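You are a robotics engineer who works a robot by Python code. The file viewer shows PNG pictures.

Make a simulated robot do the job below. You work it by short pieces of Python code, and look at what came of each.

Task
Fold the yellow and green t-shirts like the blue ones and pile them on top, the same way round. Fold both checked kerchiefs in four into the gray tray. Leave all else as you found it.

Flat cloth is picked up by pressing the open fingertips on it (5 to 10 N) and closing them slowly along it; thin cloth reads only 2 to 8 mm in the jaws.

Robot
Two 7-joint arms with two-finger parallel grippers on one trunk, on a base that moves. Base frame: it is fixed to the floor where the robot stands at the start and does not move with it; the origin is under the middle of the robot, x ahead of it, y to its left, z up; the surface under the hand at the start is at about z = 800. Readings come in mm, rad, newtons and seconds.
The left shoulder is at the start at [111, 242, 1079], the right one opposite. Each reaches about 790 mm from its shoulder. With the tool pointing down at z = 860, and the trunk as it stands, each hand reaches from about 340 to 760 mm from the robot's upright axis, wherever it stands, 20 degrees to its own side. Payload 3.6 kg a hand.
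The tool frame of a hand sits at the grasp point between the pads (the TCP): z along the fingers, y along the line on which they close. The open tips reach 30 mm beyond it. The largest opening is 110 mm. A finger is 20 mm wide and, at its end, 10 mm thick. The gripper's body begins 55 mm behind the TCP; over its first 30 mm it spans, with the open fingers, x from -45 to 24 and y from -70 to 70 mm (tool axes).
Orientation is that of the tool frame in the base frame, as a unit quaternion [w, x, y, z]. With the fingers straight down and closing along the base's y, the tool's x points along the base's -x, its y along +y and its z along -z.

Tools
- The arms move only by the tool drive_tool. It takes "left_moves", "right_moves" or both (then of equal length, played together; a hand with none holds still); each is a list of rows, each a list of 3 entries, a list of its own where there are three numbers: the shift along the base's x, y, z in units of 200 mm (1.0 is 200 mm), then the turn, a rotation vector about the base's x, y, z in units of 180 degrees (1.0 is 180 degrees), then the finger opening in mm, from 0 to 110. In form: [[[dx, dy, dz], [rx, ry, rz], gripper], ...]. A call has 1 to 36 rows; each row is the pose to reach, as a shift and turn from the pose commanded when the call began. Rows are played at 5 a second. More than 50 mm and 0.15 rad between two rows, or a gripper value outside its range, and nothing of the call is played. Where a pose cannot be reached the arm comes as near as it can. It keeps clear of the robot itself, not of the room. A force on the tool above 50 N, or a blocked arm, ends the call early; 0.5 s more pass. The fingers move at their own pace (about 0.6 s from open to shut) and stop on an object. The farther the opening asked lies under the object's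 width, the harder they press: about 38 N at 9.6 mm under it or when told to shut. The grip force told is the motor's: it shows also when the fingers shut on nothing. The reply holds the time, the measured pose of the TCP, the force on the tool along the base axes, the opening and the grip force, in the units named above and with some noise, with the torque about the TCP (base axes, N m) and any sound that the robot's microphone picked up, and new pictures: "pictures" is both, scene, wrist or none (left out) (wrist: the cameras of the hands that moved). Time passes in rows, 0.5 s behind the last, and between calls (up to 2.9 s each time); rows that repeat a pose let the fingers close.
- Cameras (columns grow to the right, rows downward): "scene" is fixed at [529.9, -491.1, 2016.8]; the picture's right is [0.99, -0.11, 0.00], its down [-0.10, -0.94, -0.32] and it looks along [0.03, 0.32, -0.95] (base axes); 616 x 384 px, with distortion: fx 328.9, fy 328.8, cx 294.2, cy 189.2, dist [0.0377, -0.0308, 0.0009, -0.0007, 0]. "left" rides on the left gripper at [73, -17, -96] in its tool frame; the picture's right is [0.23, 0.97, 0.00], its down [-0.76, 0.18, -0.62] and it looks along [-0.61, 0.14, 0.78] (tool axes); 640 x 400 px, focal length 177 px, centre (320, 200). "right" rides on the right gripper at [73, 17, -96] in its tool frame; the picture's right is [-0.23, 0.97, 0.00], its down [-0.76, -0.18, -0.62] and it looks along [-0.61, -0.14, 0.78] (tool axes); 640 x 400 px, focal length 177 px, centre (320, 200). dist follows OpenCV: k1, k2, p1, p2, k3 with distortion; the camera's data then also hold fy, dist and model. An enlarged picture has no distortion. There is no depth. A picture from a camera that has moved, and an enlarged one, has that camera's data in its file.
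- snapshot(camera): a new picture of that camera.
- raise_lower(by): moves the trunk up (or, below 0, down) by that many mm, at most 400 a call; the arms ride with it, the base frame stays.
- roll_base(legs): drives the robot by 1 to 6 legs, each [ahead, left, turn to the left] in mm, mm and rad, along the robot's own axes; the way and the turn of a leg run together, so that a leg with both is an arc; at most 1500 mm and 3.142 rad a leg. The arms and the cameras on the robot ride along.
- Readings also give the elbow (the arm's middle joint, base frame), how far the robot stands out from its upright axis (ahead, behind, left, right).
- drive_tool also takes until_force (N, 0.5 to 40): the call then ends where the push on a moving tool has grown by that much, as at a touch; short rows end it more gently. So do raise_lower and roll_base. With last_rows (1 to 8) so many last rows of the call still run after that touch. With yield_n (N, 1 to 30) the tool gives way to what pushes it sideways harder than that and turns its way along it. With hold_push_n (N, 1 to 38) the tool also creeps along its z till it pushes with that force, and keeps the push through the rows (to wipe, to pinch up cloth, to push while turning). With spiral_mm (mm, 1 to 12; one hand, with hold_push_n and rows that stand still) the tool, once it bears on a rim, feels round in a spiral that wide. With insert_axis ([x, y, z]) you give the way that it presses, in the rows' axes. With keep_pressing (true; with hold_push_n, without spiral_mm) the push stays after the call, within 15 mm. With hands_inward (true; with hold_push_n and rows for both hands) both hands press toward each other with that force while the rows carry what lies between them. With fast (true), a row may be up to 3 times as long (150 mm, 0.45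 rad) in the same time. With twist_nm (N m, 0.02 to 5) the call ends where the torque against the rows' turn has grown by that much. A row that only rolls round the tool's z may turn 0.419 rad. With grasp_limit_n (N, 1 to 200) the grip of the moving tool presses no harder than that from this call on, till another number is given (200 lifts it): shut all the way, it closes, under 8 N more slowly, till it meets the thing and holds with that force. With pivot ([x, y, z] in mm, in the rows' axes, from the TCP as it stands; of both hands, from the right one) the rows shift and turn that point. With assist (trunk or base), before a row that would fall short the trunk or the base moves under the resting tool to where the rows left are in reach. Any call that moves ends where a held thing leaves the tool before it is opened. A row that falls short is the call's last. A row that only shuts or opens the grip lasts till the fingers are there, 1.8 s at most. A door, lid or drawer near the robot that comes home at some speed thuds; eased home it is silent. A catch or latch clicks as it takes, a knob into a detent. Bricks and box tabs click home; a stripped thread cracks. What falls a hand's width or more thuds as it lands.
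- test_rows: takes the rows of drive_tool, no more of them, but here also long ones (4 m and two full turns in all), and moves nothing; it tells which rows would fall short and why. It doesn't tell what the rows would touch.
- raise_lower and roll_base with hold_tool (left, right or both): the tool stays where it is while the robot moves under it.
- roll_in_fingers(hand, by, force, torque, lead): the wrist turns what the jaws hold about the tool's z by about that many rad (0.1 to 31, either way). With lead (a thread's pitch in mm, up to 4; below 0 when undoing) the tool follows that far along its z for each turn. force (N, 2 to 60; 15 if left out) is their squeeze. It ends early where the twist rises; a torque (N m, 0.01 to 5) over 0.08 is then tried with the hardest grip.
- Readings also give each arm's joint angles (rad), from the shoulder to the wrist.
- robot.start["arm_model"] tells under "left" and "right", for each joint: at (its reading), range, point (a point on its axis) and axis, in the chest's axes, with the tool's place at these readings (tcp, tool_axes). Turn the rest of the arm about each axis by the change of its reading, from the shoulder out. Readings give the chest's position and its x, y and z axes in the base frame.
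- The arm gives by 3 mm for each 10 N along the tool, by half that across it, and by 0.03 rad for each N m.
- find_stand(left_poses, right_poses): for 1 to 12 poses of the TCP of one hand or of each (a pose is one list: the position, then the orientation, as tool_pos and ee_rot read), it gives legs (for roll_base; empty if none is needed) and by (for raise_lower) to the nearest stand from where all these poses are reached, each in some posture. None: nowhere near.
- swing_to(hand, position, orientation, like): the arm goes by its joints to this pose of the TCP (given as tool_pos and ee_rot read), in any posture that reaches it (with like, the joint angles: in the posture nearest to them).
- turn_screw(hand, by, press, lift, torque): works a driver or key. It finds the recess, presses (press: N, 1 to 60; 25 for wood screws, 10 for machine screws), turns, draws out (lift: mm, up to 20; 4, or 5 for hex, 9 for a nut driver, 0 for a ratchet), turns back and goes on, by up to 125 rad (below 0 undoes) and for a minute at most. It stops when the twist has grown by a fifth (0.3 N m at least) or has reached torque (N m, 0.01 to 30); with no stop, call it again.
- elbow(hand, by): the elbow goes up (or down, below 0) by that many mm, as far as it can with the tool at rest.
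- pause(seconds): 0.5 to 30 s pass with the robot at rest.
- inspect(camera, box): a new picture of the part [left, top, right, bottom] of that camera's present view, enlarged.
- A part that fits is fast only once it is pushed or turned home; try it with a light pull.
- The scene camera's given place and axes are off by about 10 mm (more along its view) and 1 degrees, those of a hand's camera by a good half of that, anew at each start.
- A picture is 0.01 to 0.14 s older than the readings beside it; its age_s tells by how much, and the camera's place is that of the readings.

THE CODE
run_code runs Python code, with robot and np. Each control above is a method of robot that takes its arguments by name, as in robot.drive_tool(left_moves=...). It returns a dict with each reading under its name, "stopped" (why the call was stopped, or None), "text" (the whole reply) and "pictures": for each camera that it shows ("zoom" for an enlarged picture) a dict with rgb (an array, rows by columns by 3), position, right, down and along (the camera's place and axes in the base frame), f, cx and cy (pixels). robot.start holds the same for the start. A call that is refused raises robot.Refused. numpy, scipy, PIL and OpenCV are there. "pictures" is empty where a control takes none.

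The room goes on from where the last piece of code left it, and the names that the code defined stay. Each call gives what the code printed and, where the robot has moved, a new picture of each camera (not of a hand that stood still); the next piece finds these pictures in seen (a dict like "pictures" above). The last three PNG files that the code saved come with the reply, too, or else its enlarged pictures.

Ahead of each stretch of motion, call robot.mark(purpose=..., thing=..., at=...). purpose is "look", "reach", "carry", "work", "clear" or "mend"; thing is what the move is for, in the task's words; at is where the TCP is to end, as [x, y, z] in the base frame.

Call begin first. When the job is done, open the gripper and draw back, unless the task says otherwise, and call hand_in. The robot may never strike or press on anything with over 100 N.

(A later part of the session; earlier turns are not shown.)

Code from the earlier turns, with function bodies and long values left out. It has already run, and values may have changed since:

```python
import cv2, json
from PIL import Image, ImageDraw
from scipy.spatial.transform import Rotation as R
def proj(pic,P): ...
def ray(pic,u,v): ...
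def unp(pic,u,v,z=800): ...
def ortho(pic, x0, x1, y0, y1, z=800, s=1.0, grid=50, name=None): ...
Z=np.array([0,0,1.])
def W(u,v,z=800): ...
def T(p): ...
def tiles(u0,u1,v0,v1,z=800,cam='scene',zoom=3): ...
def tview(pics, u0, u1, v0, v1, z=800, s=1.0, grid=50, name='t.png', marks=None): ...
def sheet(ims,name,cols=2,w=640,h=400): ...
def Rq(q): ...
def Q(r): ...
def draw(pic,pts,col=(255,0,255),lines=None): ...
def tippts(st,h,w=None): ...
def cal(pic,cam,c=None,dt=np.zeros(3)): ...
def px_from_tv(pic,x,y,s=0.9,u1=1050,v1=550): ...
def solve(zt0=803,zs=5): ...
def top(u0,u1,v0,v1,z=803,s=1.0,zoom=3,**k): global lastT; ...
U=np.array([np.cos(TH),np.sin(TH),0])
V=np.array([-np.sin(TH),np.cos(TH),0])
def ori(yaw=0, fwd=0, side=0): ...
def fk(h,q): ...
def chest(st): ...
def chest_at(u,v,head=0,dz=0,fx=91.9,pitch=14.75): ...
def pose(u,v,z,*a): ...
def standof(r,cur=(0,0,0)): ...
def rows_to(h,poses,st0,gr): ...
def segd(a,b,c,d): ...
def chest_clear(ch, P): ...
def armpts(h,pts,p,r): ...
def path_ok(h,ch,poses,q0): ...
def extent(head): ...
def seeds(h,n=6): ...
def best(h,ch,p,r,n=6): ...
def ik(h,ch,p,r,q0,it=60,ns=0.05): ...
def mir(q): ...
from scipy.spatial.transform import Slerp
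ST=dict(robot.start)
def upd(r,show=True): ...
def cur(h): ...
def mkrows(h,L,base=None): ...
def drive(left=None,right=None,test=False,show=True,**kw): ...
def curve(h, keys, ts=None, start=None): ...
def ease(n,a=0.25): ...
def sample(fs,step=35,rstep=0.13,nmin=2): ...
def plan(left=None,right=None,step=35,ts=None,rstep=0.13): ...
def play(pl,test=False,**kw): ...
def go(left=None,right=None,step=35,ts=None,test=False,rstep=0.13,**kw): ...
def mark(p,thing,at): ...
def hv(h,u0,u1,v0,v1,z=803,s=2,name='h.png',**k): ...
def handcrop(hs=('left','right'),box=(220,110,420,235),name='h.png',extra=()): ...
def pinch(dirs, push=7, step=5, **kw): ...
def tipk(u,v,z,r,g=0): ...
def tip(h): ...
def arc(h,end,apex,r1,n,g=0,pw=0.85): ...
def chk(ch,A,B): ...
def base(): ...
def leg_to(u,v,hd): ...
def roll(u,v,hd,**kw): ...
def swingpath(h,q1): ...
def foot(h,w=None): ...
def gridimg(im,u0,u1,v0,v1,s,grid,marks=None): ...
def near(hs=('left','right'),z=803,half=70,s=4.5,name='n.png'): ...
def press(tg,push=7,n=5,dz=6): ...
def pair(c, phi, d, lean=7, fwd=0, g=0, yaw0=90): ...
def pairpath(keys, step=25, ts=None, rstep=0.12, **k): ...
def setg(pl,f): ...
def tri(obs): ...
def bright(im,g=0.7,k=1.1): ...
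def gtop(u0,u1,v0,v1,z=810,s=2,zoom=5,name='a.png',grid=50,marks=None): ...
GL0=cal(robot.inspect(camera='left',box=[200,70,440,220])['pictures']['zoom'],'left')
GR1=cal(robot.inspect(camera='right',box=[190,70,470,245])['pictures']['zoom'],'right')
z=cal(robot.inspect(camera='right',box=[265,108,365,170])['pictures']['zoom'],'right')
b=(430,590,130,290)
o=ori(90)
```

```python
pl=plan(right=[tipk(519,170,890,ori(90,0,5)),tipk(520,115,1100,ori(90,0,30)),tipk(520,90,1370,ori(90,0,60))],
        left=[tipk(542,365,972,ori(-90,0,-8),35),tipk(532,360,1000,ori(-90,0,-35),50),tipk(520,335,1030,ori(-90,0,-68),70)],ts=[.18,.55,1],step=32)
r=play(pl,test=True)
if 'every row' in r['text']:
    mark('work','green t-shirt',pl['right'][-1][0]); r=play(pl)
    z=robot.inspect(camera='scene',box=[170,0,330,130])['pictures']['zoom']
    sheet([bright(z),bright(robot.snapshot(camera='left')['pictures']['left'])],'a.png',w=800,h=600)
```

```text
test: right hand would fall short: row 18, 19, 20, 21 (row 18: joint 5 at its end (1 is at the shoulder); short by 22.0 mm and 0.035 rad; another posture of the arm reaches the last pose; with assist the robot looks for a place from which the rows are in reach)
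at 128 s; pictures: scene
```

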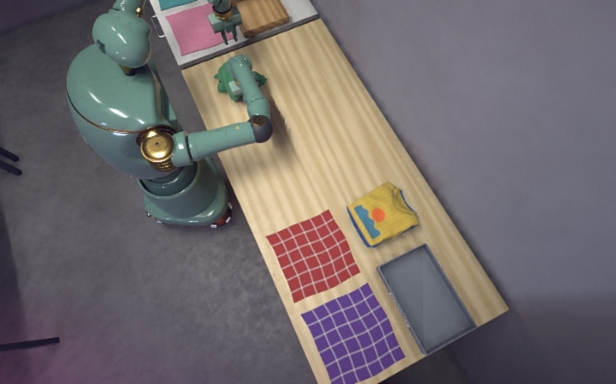

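```python
for fw,sd in((45,35),(55,20),(35,45)):
    pl=plan(right=[tipk(519,170,890,ori(90,5,4)),tipk(525,115,1100,ori(90,fw*.5,sd*.5)),tipk(535,90,1370,ori(90,fw,sd))],
        left=[tipk(542,365,972,ori(-90,0,-8),35),tipk(536,360,1000,ori(-90,0,-35),50),tipk(530,335,1030,ori(-90,0,-68),70)],ts=[.18,.55,1],step=32)
    r=play(pl,test=True)
    if 'every row' in r['text']: break
if 'every row' in r['text']:
    mark('work','green t-shirt',pl['right'][-1][0]); r=play(pl)
    z=robot.inspect(camera='scene',box=[170,0,330,130])['pictures']['zoom']
    sheet([bright(z),bright(robot.snapshot(camera='left')['pictures']['left'])],'a.png',w=800,h=600)
```

```text
test: every row is in reach
l [ 530.8  363.3 1040.8] F [ 0.2 -0.4  0.1] open 69.2 g 0.1 q [ 1.75  1.24 -1.36  2.    2.87 -1.1  -0.78]
r [ 515.5   73.9 1384.9] F [ 0.1  0.1 -1. ] open 2.5 g 38.2 q [ 2.54  0.6  -1.01  1.56  2.38 -1.94  0.28]
["left joints allow a turn about the tool's z of: [3.665, -3.665]", "right joints allow a turn about the tool's z of: [2.967, -3.84]"]
at 133 s; pictures: scene, right, left, a.png
```

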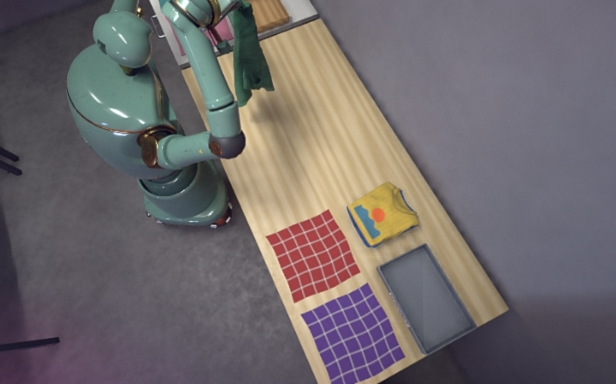

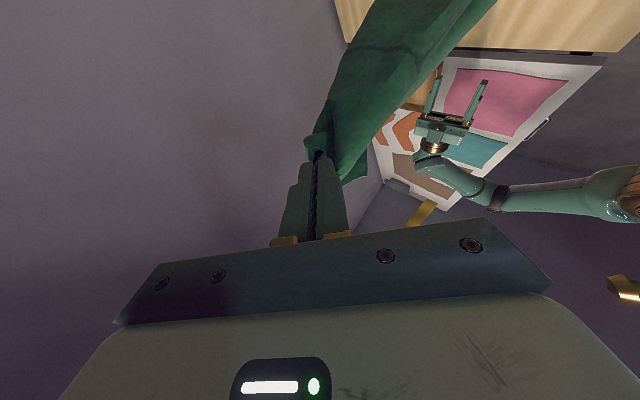

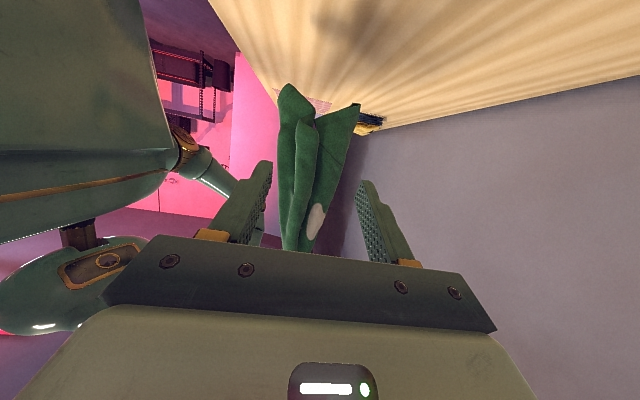

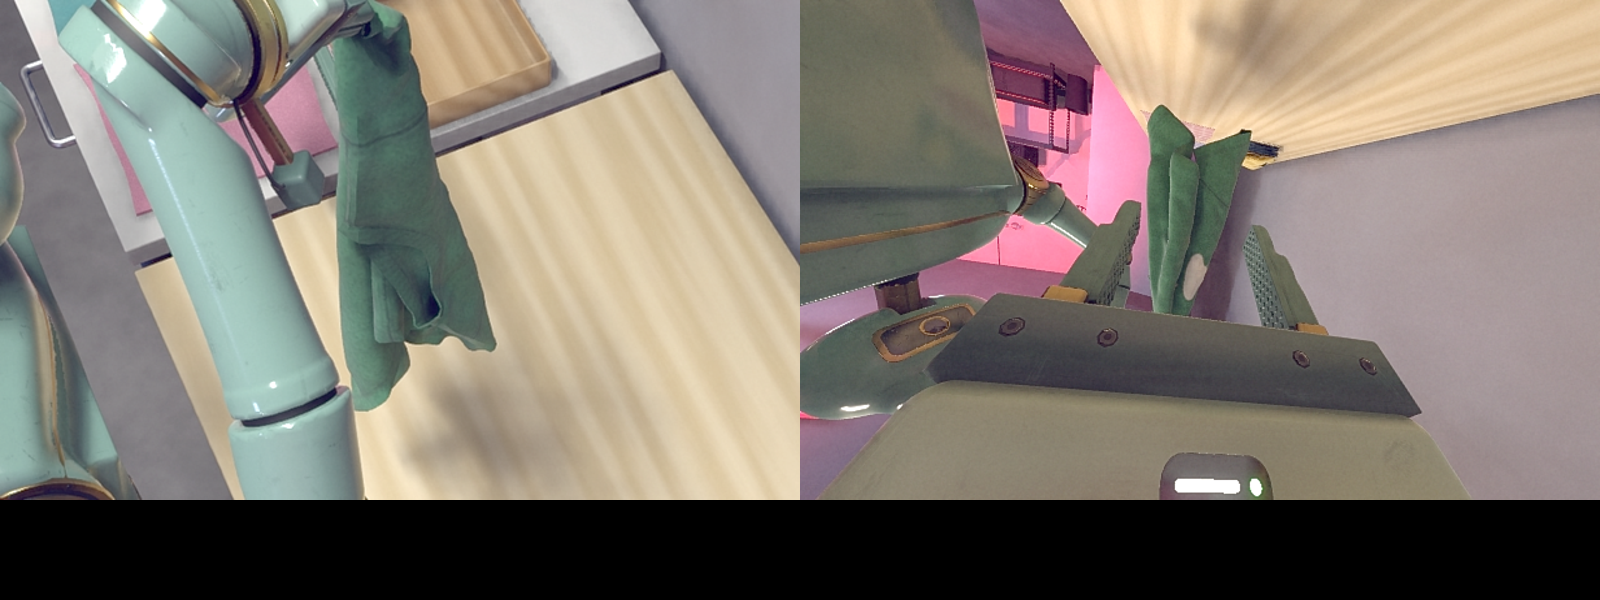

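```python
def upright(pic,center,f=900,w=700,h=900):
    # re-render a picture as seen from the same place, upright, looking at center
    d=center-pic['position']; d/=np.linalg.norm(d); rt=np.cross(d,Z); rt/=np.linalg.norm(rt); dn=np.cross(d,rt)
    q=dict(position=pic['position'],along=d,right=rt,down=dn,f=f,cx=w/2,cy=h/2)
    X,Y=np.meshgrid(np.arange(w),np.arange(h)); D=d+((X-w/2)/f)[...,None]*rt+((Y-h/2)/f)[...,None]*dn
    return q,pic['position']+D*500
def view(cam,center,f=900,w=700,h=900,zoom=4):
    base_=cal(robot.snapshot(camera=cam)['pictures'][cam],cam); q,P=upright(base_,center,f,w,h)
    H,Wd=base_['rgb'].shape[:2]; px=proj(base_,P[::20,::20]).reshape(-1,2); px=px[~np.isnan(px).any(1)]
    px=px[(px[:,0]>=0)&(px[:,0]<Wd)&(px[:,1]>=0)&(px[:,1]<H)]
    l,t=np.maximum(px.min(0)-8,0); r,b=np.minimum(px.max(0)+8,[Wd,H]); tw,th=Wd/zoom,H/zoom; pics=[base_]
    for a in np.linspace(min(l,Wd-tw),max(r-tw,min(l,Wd-tw)),max(1,int(np.ceil((r-l-tw)/(tw*.9)))+1)):
        for c in np.linspace(min(t,H-th),max(b-th,min(t,H-th)),max(1,int(np.ceil((b-t-th)/(th*.9)))+1)):
            pics.append(cal(robot.inspect(camera=cam,box=[int(a),int(c),int(a+tw),int(c+th)])['pictures']['zoom'],cam))
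    im=np.zeros((h,w,3),np.uint8)
    for pic in pics:
        uv=np.nan_to_num(proj(pic,P),nan=-10).astype(np.float32); H2,W2=pic['rgb'].shape[:2]
        ok=(uv[...,0]>1)&(uv[...,0]<W2-2)&(uv[...,1]>1)&(uv[...,1]<H2-2)
        im[ok]=cv2.remap(np.ascontiguousarray(pic['rgb']),uv[...,0],uv[...,1],cv2.INTER_CUBIC)[ok]
    q['rgb']=bright(im); return q
VS=view('scene',W(535,90,1120),f=2600,w=620,h=1000,zoom=6); VL=view('left',W(535,90,1010),f=800,w=520,h=1000,zoom=4); VR=view('right',W(535,90,1280),f=600,w=520,h=1000,zoom=3)
Image.fromarray(np.hstack([VS['rgb'],VL['rgb'],VR['rgb']])).save('a.png')
```

```text
at 136 s; pictures: a.png
```

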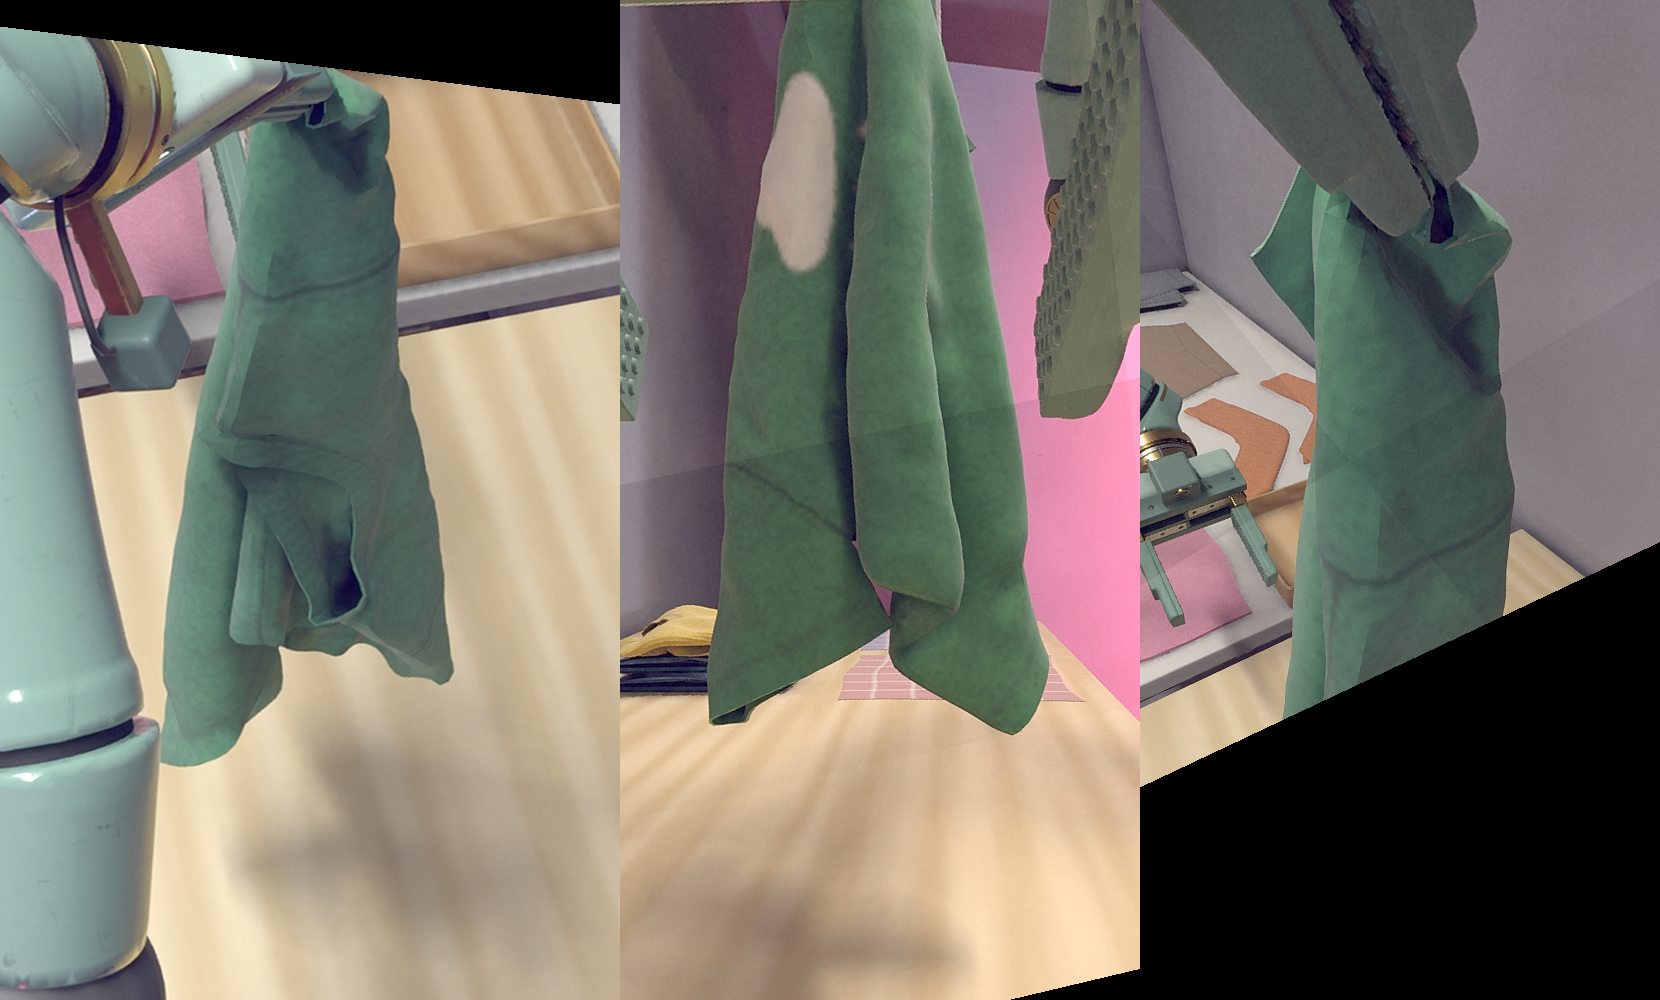

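```python
print('tipB',tri([(VS,(448,682)),(VL,(92,722))]))
print('hem',tri([(VS,(170,763)),(VL,(395,733))]))
# epipolar line of shoulder B in the scene view
I=Image.fromarray(VS['rgb'].copy()); D=ImageDraw.Draw(I)
for px,col in(((105,462),'magenta'),((235,535),'yellow'),((268,625),'cyan'),((135,235),'red')):
    d=ray(VL,*px)
    for t in range(260,460,20):
        P=VL['position']+d*t; p=proj(VS,P); D.ellipse([p[0]-2,p[1]-2,p[0]+2,p[1]+2],outline=col)
        if t%40==20: D.text((p[0]+4,p[1]),str(T(P).round().astype(int)),fill=col)
I=I.crop((140,330,620,800)).resize((960,940),Image.BICUBIC); I.save('a.png')
z=view('scene',W(575,90,990),f=7000,w=900,h=900,zoom=6); Image.fromarray(z['rgb']).save('b.png'); VS2=z
```

```text
tipB (array([613.272, 119.924, 910.933]), [array([-7. ,  4.2]), array([-9. , -2.9])])
hem (array([469.928, 112.605, 904.582]), [array([ 5.7, -0.7]), array([6.7, 0.5])])
at 136 s; pictures: a.png, b.png
```

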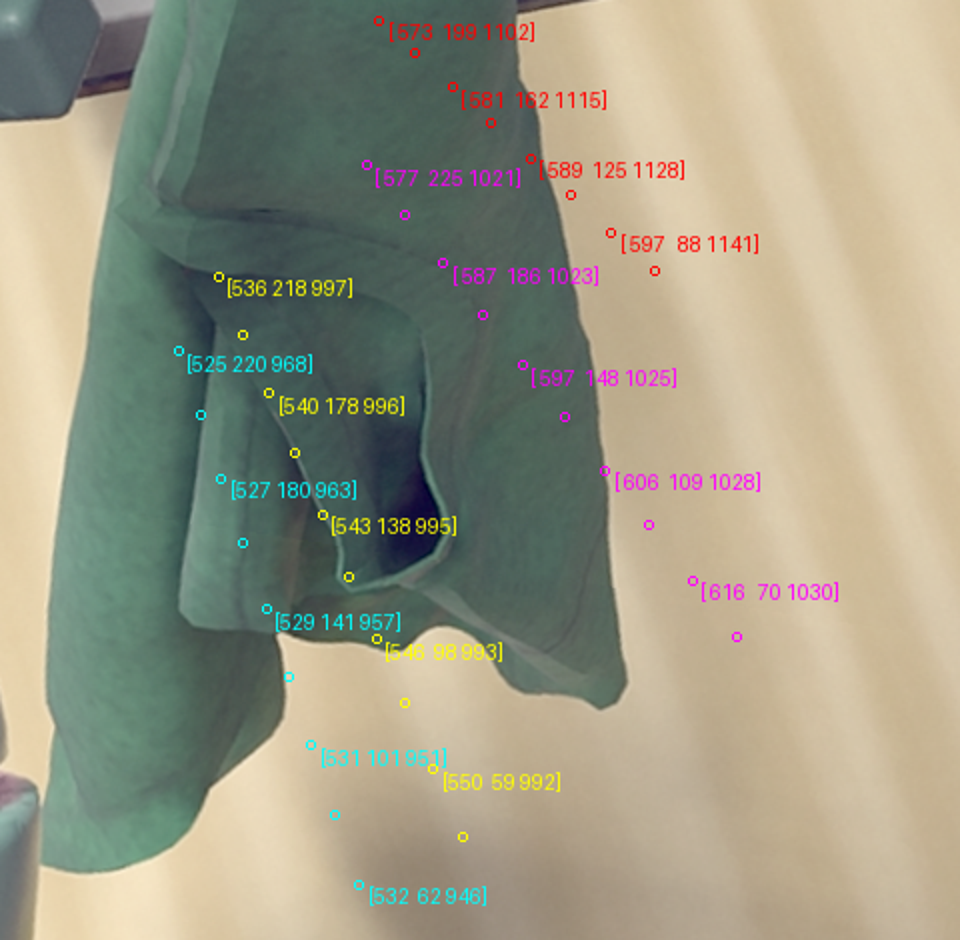

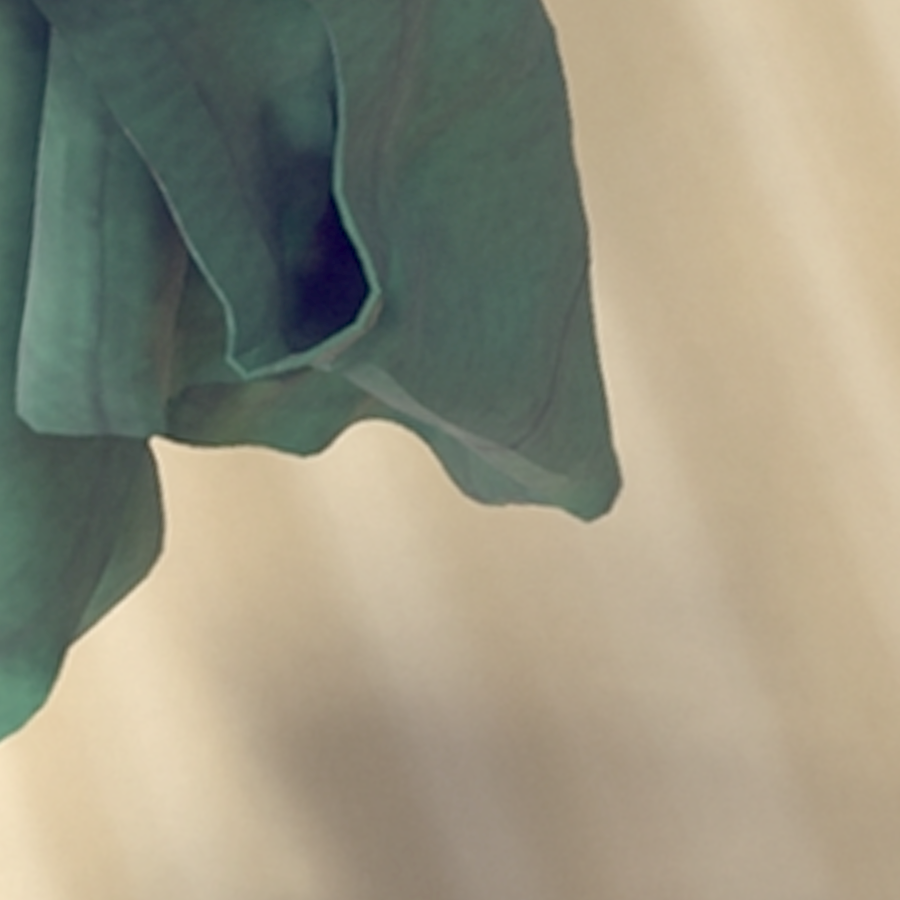

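```python
for z_ in(1062,1040): print('C',T(unp(VS2,330,362,z_)).round())
for z_ in(1010,990): print('S',T(unp(VS2,510,455,z_)).round())
def look(az,el,cam='down',roll=0):
    # fingers point to azimuth az (deg from +u toward +v), elevation el; closing axis level; camera below or above
    a,e=np.radians([az,el]); z=np.cos(e)*(np.cos(a)*U+np.sin(a)*V)+np.sin(e)*Z
    y=np.cross(Z,z); y/=np.linalg.norm(y); x=np.cross(y,z)
    if cam=='up': x,y=-x,-y
    return R.from_matrix(np.stack([x,y,z],1))*R.from_rotvec([0,0,np.radians(roll)])
print(T(look(-30,-5).apply([1,0,0])))
r0=cur('right')[1]; r1=R.from_rotvec(Z*np.radians(-20))*r0*R.from_rotvec([0,0,np.radians(65)])
pl=plan(right=[tipk(590,125,1360,Slerp([0,1],R.concatenate([r0,r1]))(.5)),tipk(625,150,1345,r1)],left=[tipk(500,330,1005,look(-62,-15),50),tipk(510,265,985,look(-40,-8),40)],ts=[.5,1],step=16,rstep=0.08)
r=play(pl,test=True)
if 'every row' in r['text']:
    mark('reach','green t-shirt',pl['left'][-1][0]); r=play(pl)
```

```text
C [ 545.   63. 1062.]
C [ 550.   79. 1040.]
S [ 580.   72. 1010.]
S [585.  86. 990.]
[-0.075  0.044 -0.996]
test: left hand would fall short: row 11, 12, 13, 14, 15, 16, 17, 18, 19, 20 (row 11: joint 4 at its end (1 is at the shoulder); short by 5.0 mm and 0.035 rad; the last pose is in reach with the trunk moved by 100.0 mm; with assist the robot looks for a place from which the rows are in reach)
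at 136 s; pictures: scene
```

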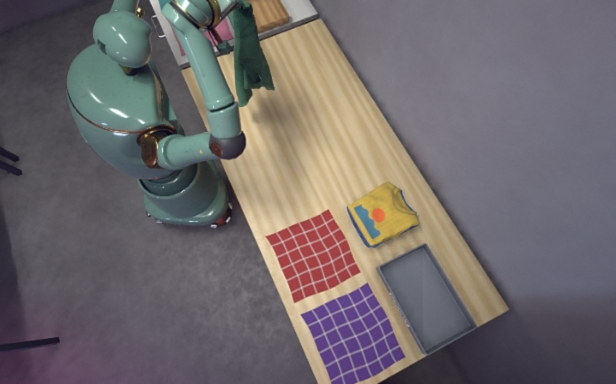

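```python
r1=R.from_rotvec(Z*np.radians(-25))*r0*R.from_rotvec([0,0,np.radians(75)])
pl=plan(right=[tipk(595,115,1360,Slerp([0,1],R.concatenate([r0,r1]))(.5)),tipk(640,130,1345,r1)],left=[tipk(540,315,1005,look(-70,-15),50),tipk(560,275,985,look(-52,-8),40)],ts=[.5,1],step=16,rstep=0.08)
r=play(pl,test=True)
if 'every row' in r['text']:
    mark('reach','green t-shirt',pl['left'][-1][0]); r=play(pl)
```

```text
test: every row is in reach
l [541.2 297.7 989.3] F [-0.1 -0.3 -0.1] open 40.2 g 0.1 q [ 1.13  1.16 -1.07  2.44  0.51 -0.45  1.01]
r [ 615.5  124.7 1361.1] F [-0.   0.2 -0.8] open 2.5 g 37.6 q [ 2.69  0.35 -1.46  1.35  2.1  -1.75  1.79]
["left joints allow a turn about the tool's z of: [5.585, -2.793]", "right joints allow a turn about the tool's z of: [1.396, -5.236]"]
at 141 s; pictures: scene, right, left
```

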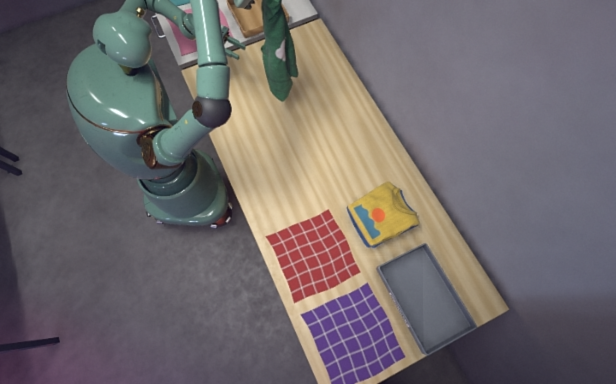

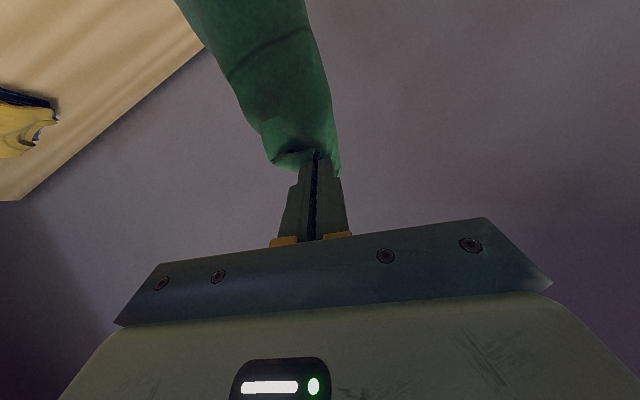

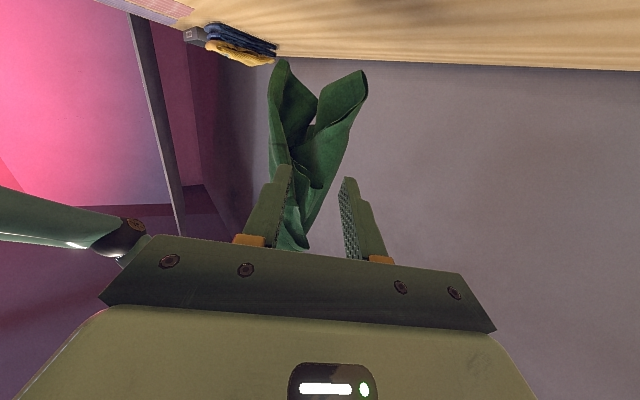

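```python
robot.snapshot(camera='left')
VS=view('scene',W(640,130,1060),f=3200,w=620,h=1000,zoom=6); VL=view('left',W(640,130,1010),f=900,w=700,h=1000,zoom=5)
VL['rgb']=bright(VL,0.8,1.15)
Image.fromarray(np.hstack([VS['rgb'],VL['rgb']])).save('a.png')
```

```text
at 142 s; pictures: a.png
```

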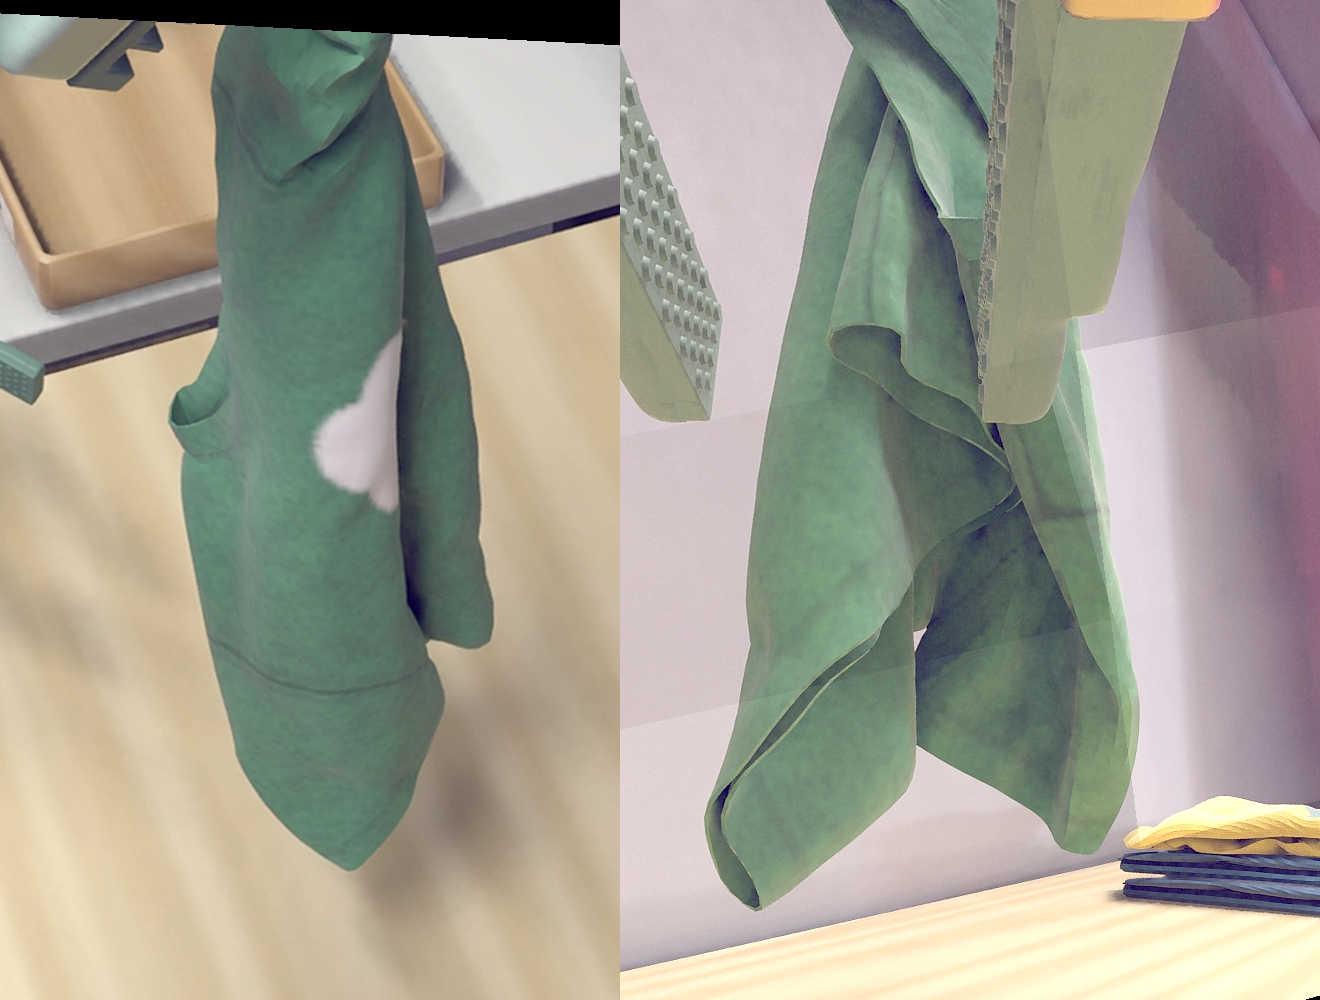

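```python
print('S',tri([(VS,(212,640)),(VL,(478,518))]))
print('tip',tri([(VS,(348,868)),(VL,(470,852))]))
print('collar',tri([(VS,(185,455)),(VL,(325,218))]))
I=Image.fromarray(VS['rgb'].copy()); D=ImageDraw.Draw(I)
for px,col in(((478,518),'magenta'),((425,510),'yellow'),((492,510),'cyan'),((500,700),'red'),((297,745),'blue')):
    d=ray(VL,*px)
    for t in range(220,400,10):
        P=VL['position']+d*t; p=proj(VS,P); D.ellipse([p[0]-1.5,p[1]-1.5,p[0]+1.5,p[1]+1.5],outline=col)
        if t%40==0 and col in('magenta','red','blue'): D.text((p[0]+4,p[1]),str(T(P).round().astype(int)),fill=col)
I=I.crop((100,380,560,900)).resize((920,1040),Image.BICUBIC); I.save('a.png')
z=view('left',W(600,110,1000),f=2400,w=800,h=1000,zoom=8); Image.fromarray(bright(z,0.8,1.15)).save('b.png'); VL2=z
```

```text
S (array([595.186, 123.815, 998.452]), [array([-0.6,  1.2]), array([-1.5, -0.9])])
tip (array([632.819,  68.076, 893.079]), [array([-0.8,  1.1]), array([-1.5, -0.8])])
collar (array([ 604.828,  178.134, 1068.953]), [array([ -1.6, -31.6]), array([25.7, 35.5])])
at 142 s; pictures: a.png, b.png
```

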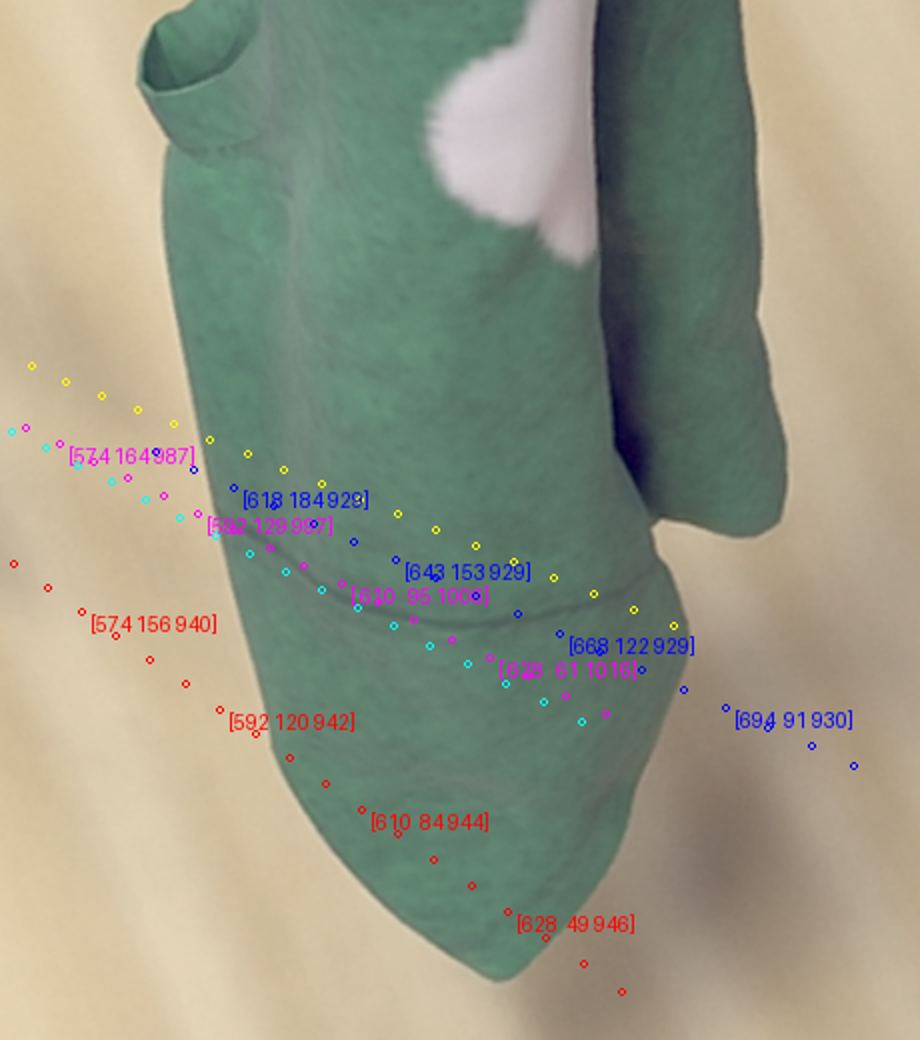

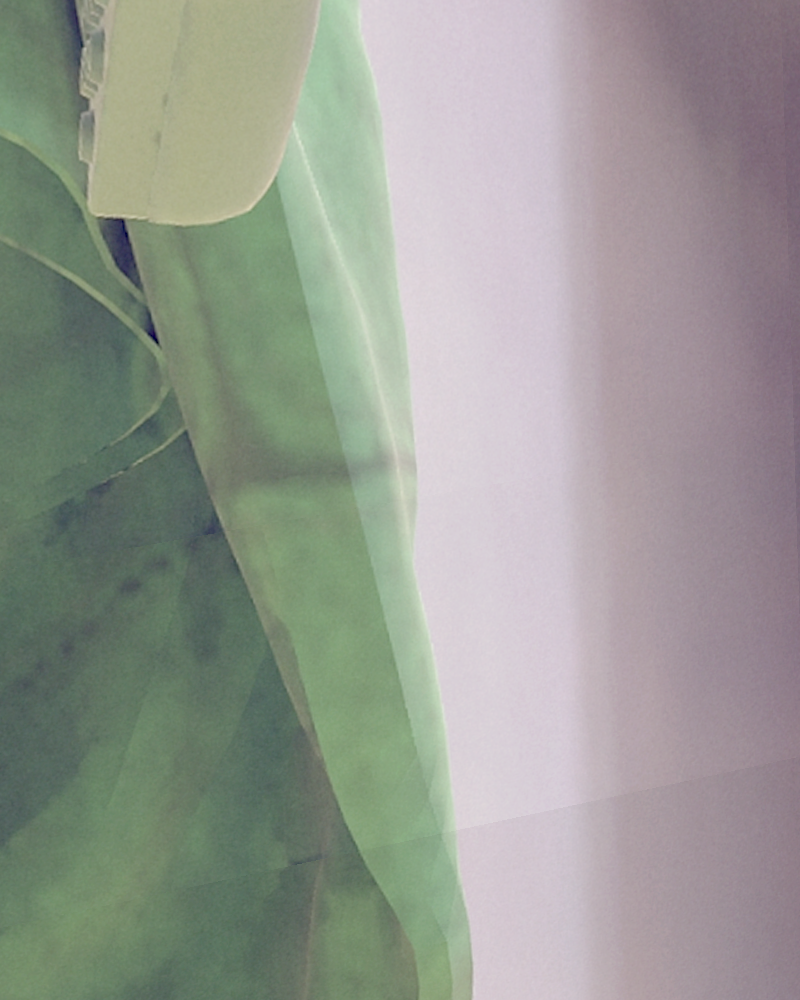

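```python
r2=r1*R.from_rotvec([0,0,np.radians(-35)])
pl=plan(right=[tipk(640,130,1345,r2)],left=[tipk(606,205,995,look(-86,-3),46)],step=12,rstep=0.07)
r=play(pl,test=True)
if 'every row' in r['text']:
    mark('reach','green t-shirt',W(608,135,997)); r=play(pl)
```

```text
test: every row is in reach
l [604.  235.  996.8] F [ 0.1 -0.3  0.2] open 46.2 g 0.0 q [ 2.07  0.76 -2.13  1.78  0.44  0.72  0.72]
r [ 615.4  124.5 1361.6] F [-0.   0.2 -0.8] open 2.5 g 38.8 q [ 2.63  0.34 -1.36  1.34  2.06 -1.83  1.22]
["left joints allow a turn about the tool's z of: [4.887, -2.618]", "right joints allow a turn about the tool's z of: [1.92, -4.538]"]
at 144 s; pictures: scene, right, left
```

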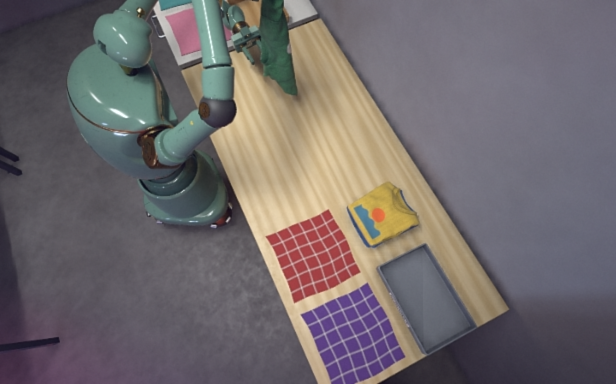

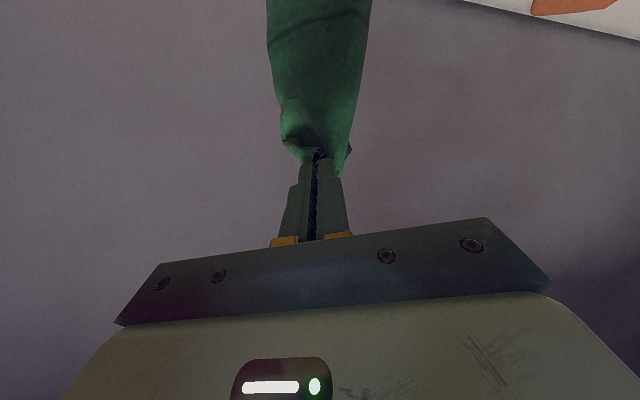

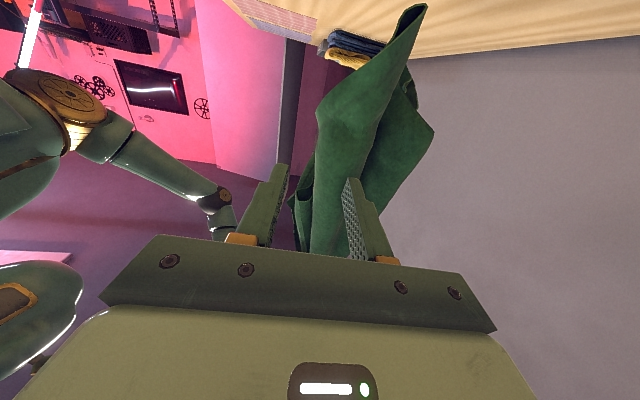

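```python
VS=view('scene',W(630,120,1030),f=3800,w=620,h=1000,zoom=6); VL=view('left',W(612,120,1000),f=750,w=700,h=1000,zoom=4)
VL['rgb']=bright(VL,0.8,1.15)
Image.fromarray(np.hstack([VS['rgb'],VL['rgb']])).save('a.png')
```

```text
at 145 s; pictures: a.png
```

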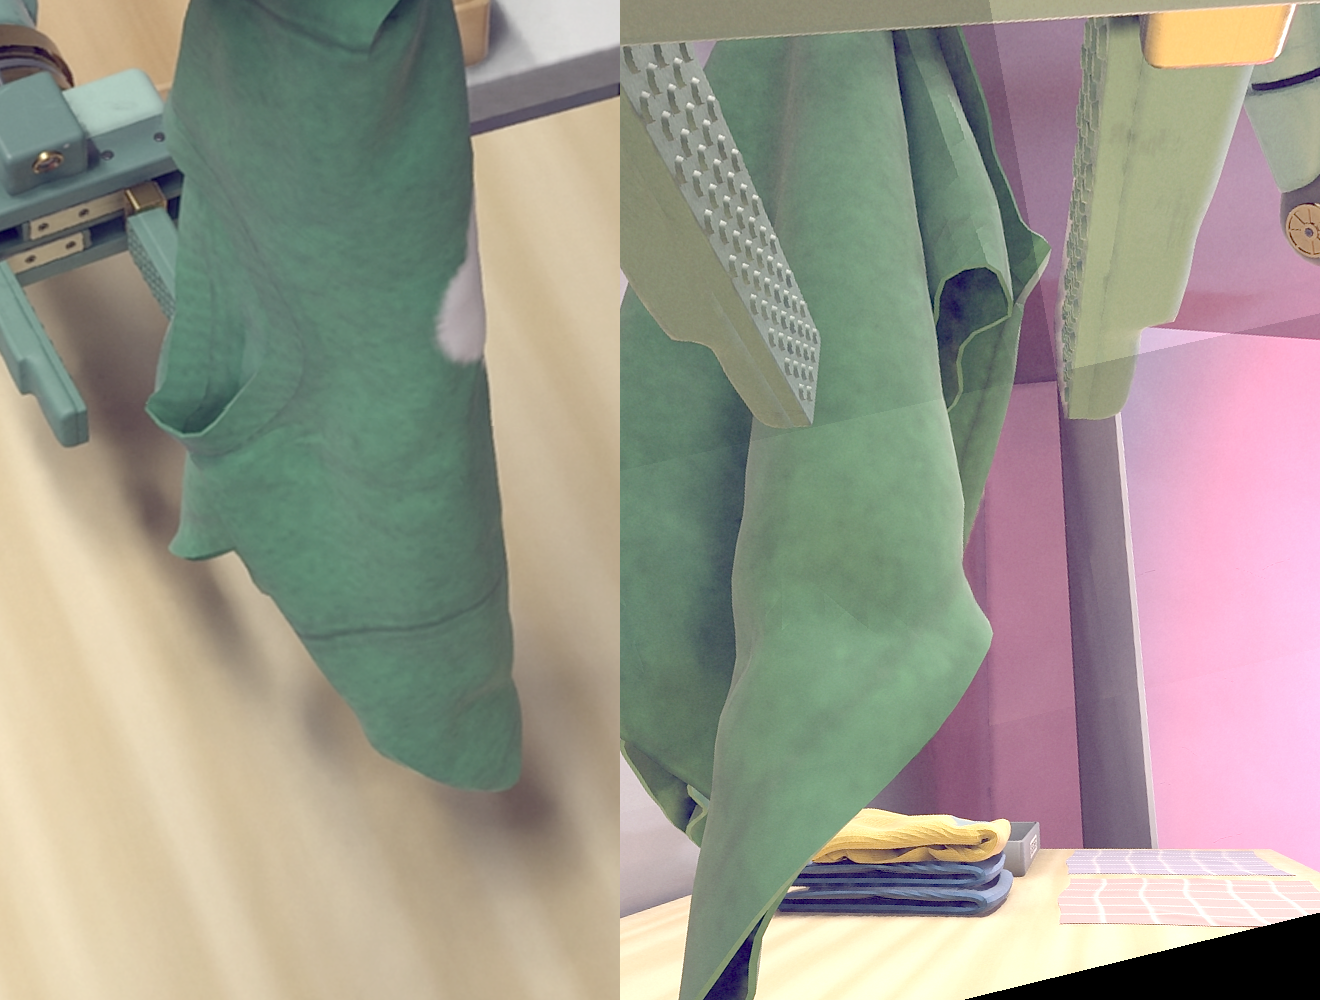

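```python
print('collar',tri([(VS,(148,407)),(VL,(428,250))]))
print('fold tip',tri([(VS,(170,548)),(VL,(371,635))]))
for px in((300,637),(400,625),(500,585),(240,555),(200,460)):
    print(px,[T(unp(VS,*px,z)).round() for z in(998,)],T(unp(VS,*px,1050)).round())
print('tip',T(unp(VS,500,790,893)).round())
for px in((345,555),(400,310),(390,300),(320,330),(130,440),(300,440)):
    d=ray(VL,*px); print(px,[T(VL['position']+d*t).round() for t in(130,160,200,240)])
print(T(VL['position']))
```

```text
collar (array([ 584.878,  150.767, 1063.075]), [array([ 0.6, -1. ]), array([1. , 0.9])])
fold tip (array([598.952, 178.428, 949.961]), [array([ 0.9, -0.6]), array([1.8, 0.7])])
(300, 637) [array([615.,  90., 998.])] [ 601.   53. 1050.]
(400, 625) [array([648.,  83., 998.])] [ 633.   46. 1050.]
(500, 585) [array([686.,  87., 998.])] [ 669.   50. 1050.]
(240, 555) [array([608., 130., 998.])] [ 595.   91. 1050.]
(200, 460) [array([610., 175., 998.])] [ 596.  133. 1050.]
tip [686.  76. 893.]
(345, 555) [array([601., 206., 960.]), array([605., 177., 967.]), array([611., 139., 978.]), array([616., 101., 988.])]
(400, 310) [array([589., 222., 997.]), array([ 591.,  197., 1014.]), array([ 593.,  164., 1036.]), array([ 595.,  130., 1058.])]
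(390, 300) [array([590., 223., 999.]), array([ 592.,  198., 1016.]), array([ 595.,  165., 1038.]), array([ 598.,  132., 1061.])]
(320, 330) [array([603., 222., 995.]), array([ 607.,  197., 1011.]), array([ 614.,  164., 1032.]), array([ 620.,  130., 1053.])]
(130, 440) [array([634., 222., 976.]), array([646., 197., 988.]), array([ 662.,  164., 1003.]), array([ 678.,  131., 1019.])]
(300, 440) [array([607., 214., 978.]), array([613., 187., 990.]), array([ 621.,  151., 1006.]), array([ 629.,  116., 1023.])]
[581.888 330.087 925.672]
at 145 s; pictures: none, as the robot has not moved
```

```python
pl=plan(left=[tipk(572,208,997,look(-66,-3),46),tipk(545,170,997,look(-42,-3),46),tipk(548,127,997,look(-22,-3),46)],step=22,rstep=0.1)
q=np.array(ST['left_joint angles'])
for p,r_,g in pl['left'][::3]+pl['left'][-1:]:
    q,ep,er,pts=ik('left',chest(ST),p,r_,q,ns=0); print(q.round(2),round(ep),T(pts[5]).round(),T(pts[3]).round())
r=play(pl,test=True)
if 'every row' in r['text']:
    mark('reach','green t-shirt',W(590,110,997)); r=play(pl)
    VS=view('scene',W(630,120,1030),f=3800,w=620,h=1000,zoom=6); VL=view('left',W(612,105,1000),f=900,w=700,h=1000,zoom=4)
    VL['rgb']=bright(VL,0.8,1.15)
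    Image.fromarray(np.hstack([VS['rgb'],VL['rgb']])).save('a.png')
```

```text
[ 2.06  0.79 -2.11  1.84  0.49  0.65  0.7 ] 0 [ 577.  425. 1008.] [ 409.  634. 1117.]
[ 1.49  0.98 -1.42  2.19  0.97 -0.06  0.41] 0 [ 493.  413. 1009.] [ 364.  672. 1016.]
[ 0.85  0.65 -0.82  2.44  0.56 -0.87  0.84] 0 [ 415.  359. 1009.] [338. 603. 873.]
[ 0.72  0.25 -0.92  2.47  0.19 -1.4   1.01] 0 [ 361.  277. 1009.] [326. 484. 809.]
[ 0.67 -0.   -1.04  2.34 -0.1  -1.59  1.08] 0 [ 344.  209. 1009.] [312. 405. 798.]
[ 0.67 -0.   -1.04  2.34 -0.1  -1.59  1.08] 0 [ 344.  209. 1009.] [312. 405. 798.]
test: every row is in reach
STOPPED: stopped in row 9 (left hand): the arm was blocked (forearm on something outside); the commanded pose is now the measured one
l [529.9 205.5 998.9] F [-0.1 -0.4  0.5] open 46.2 g 0.0 q [ 0.83  0.6  -0.83  2.46  0.48 -0.97  0.9 ]
r [ 614.   122.3 1361.8] F [-0.3  0.1 -0.8] open 2.5 g 38.0 q [ 2.63  0.35 -1.36  1.35  2.06 -1.83  1.22]
["left joints allow a turn about the tool's z of: [5.934, -2.618]", 'the left forearm leant on something, up to 42 N', 'stops so far: 1', 'stopped in row 9 (left hand): the arm was blocked (forearm on something outside); the commanded pose is now the measured one']
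STOPPED time_s: 147.2
left_tool_pos: [434.8, 366.1, 998.9]
left_ee_rot: [0.667, 0.184, 0.701, -0.171]
left_ft_force: [0.0, -0.4, 0.5]
left_moment: [-0.01, 0.04, 0.09]
left_opening: 46.2
left_grip_force: 0.0
left_joint angles: [0.831, 0.6, -0.831, 2.464, 0.485, -0.967, 0.904]
left_elbow: [127.8, 665.9, 863.0]
right_tool_pos: [541.3, 314.6, 1361.8]
right_ee_rot: [0.466, -0.327, 0.818, 0.083]
right_ft_force: [-0.3, 0.0, -0.8]
right_moment: [0.04, -0.05, -0.02]
right_opening: 2.5
right_grip_force: 38.0
right_joint angles: [2.627, 0.346, -1.363, 1.349, 2.063, -1.829, 1.216]
right_elbow: [398.0, -4.0, 1300.0]
left joints allow a turn about the tool's z of: [5.934, -2.618]
the left forearm leant on something, up to 42 N
trunk travel left (down, up): [-197.0, 566.0]
robot x, y, heading: [-6.5, 202.7, 0.32]
stands out: [590.0, 300.0, 480.0, 400.0]
chest position: [81.4, 227.6, 1083.5]
chest axes: [[0.9177, 0.3048, -0.2546], [-0.3149, 0.9491, 0.0013], [0.2421, 0.0789, 0.967]]
stops so far: 1
stopped in row 9 (left hand): the arm was blocked (forearm on something outside); the commanded pose is now the measured one
at 148 s; pictures: scene, left, a.png
```

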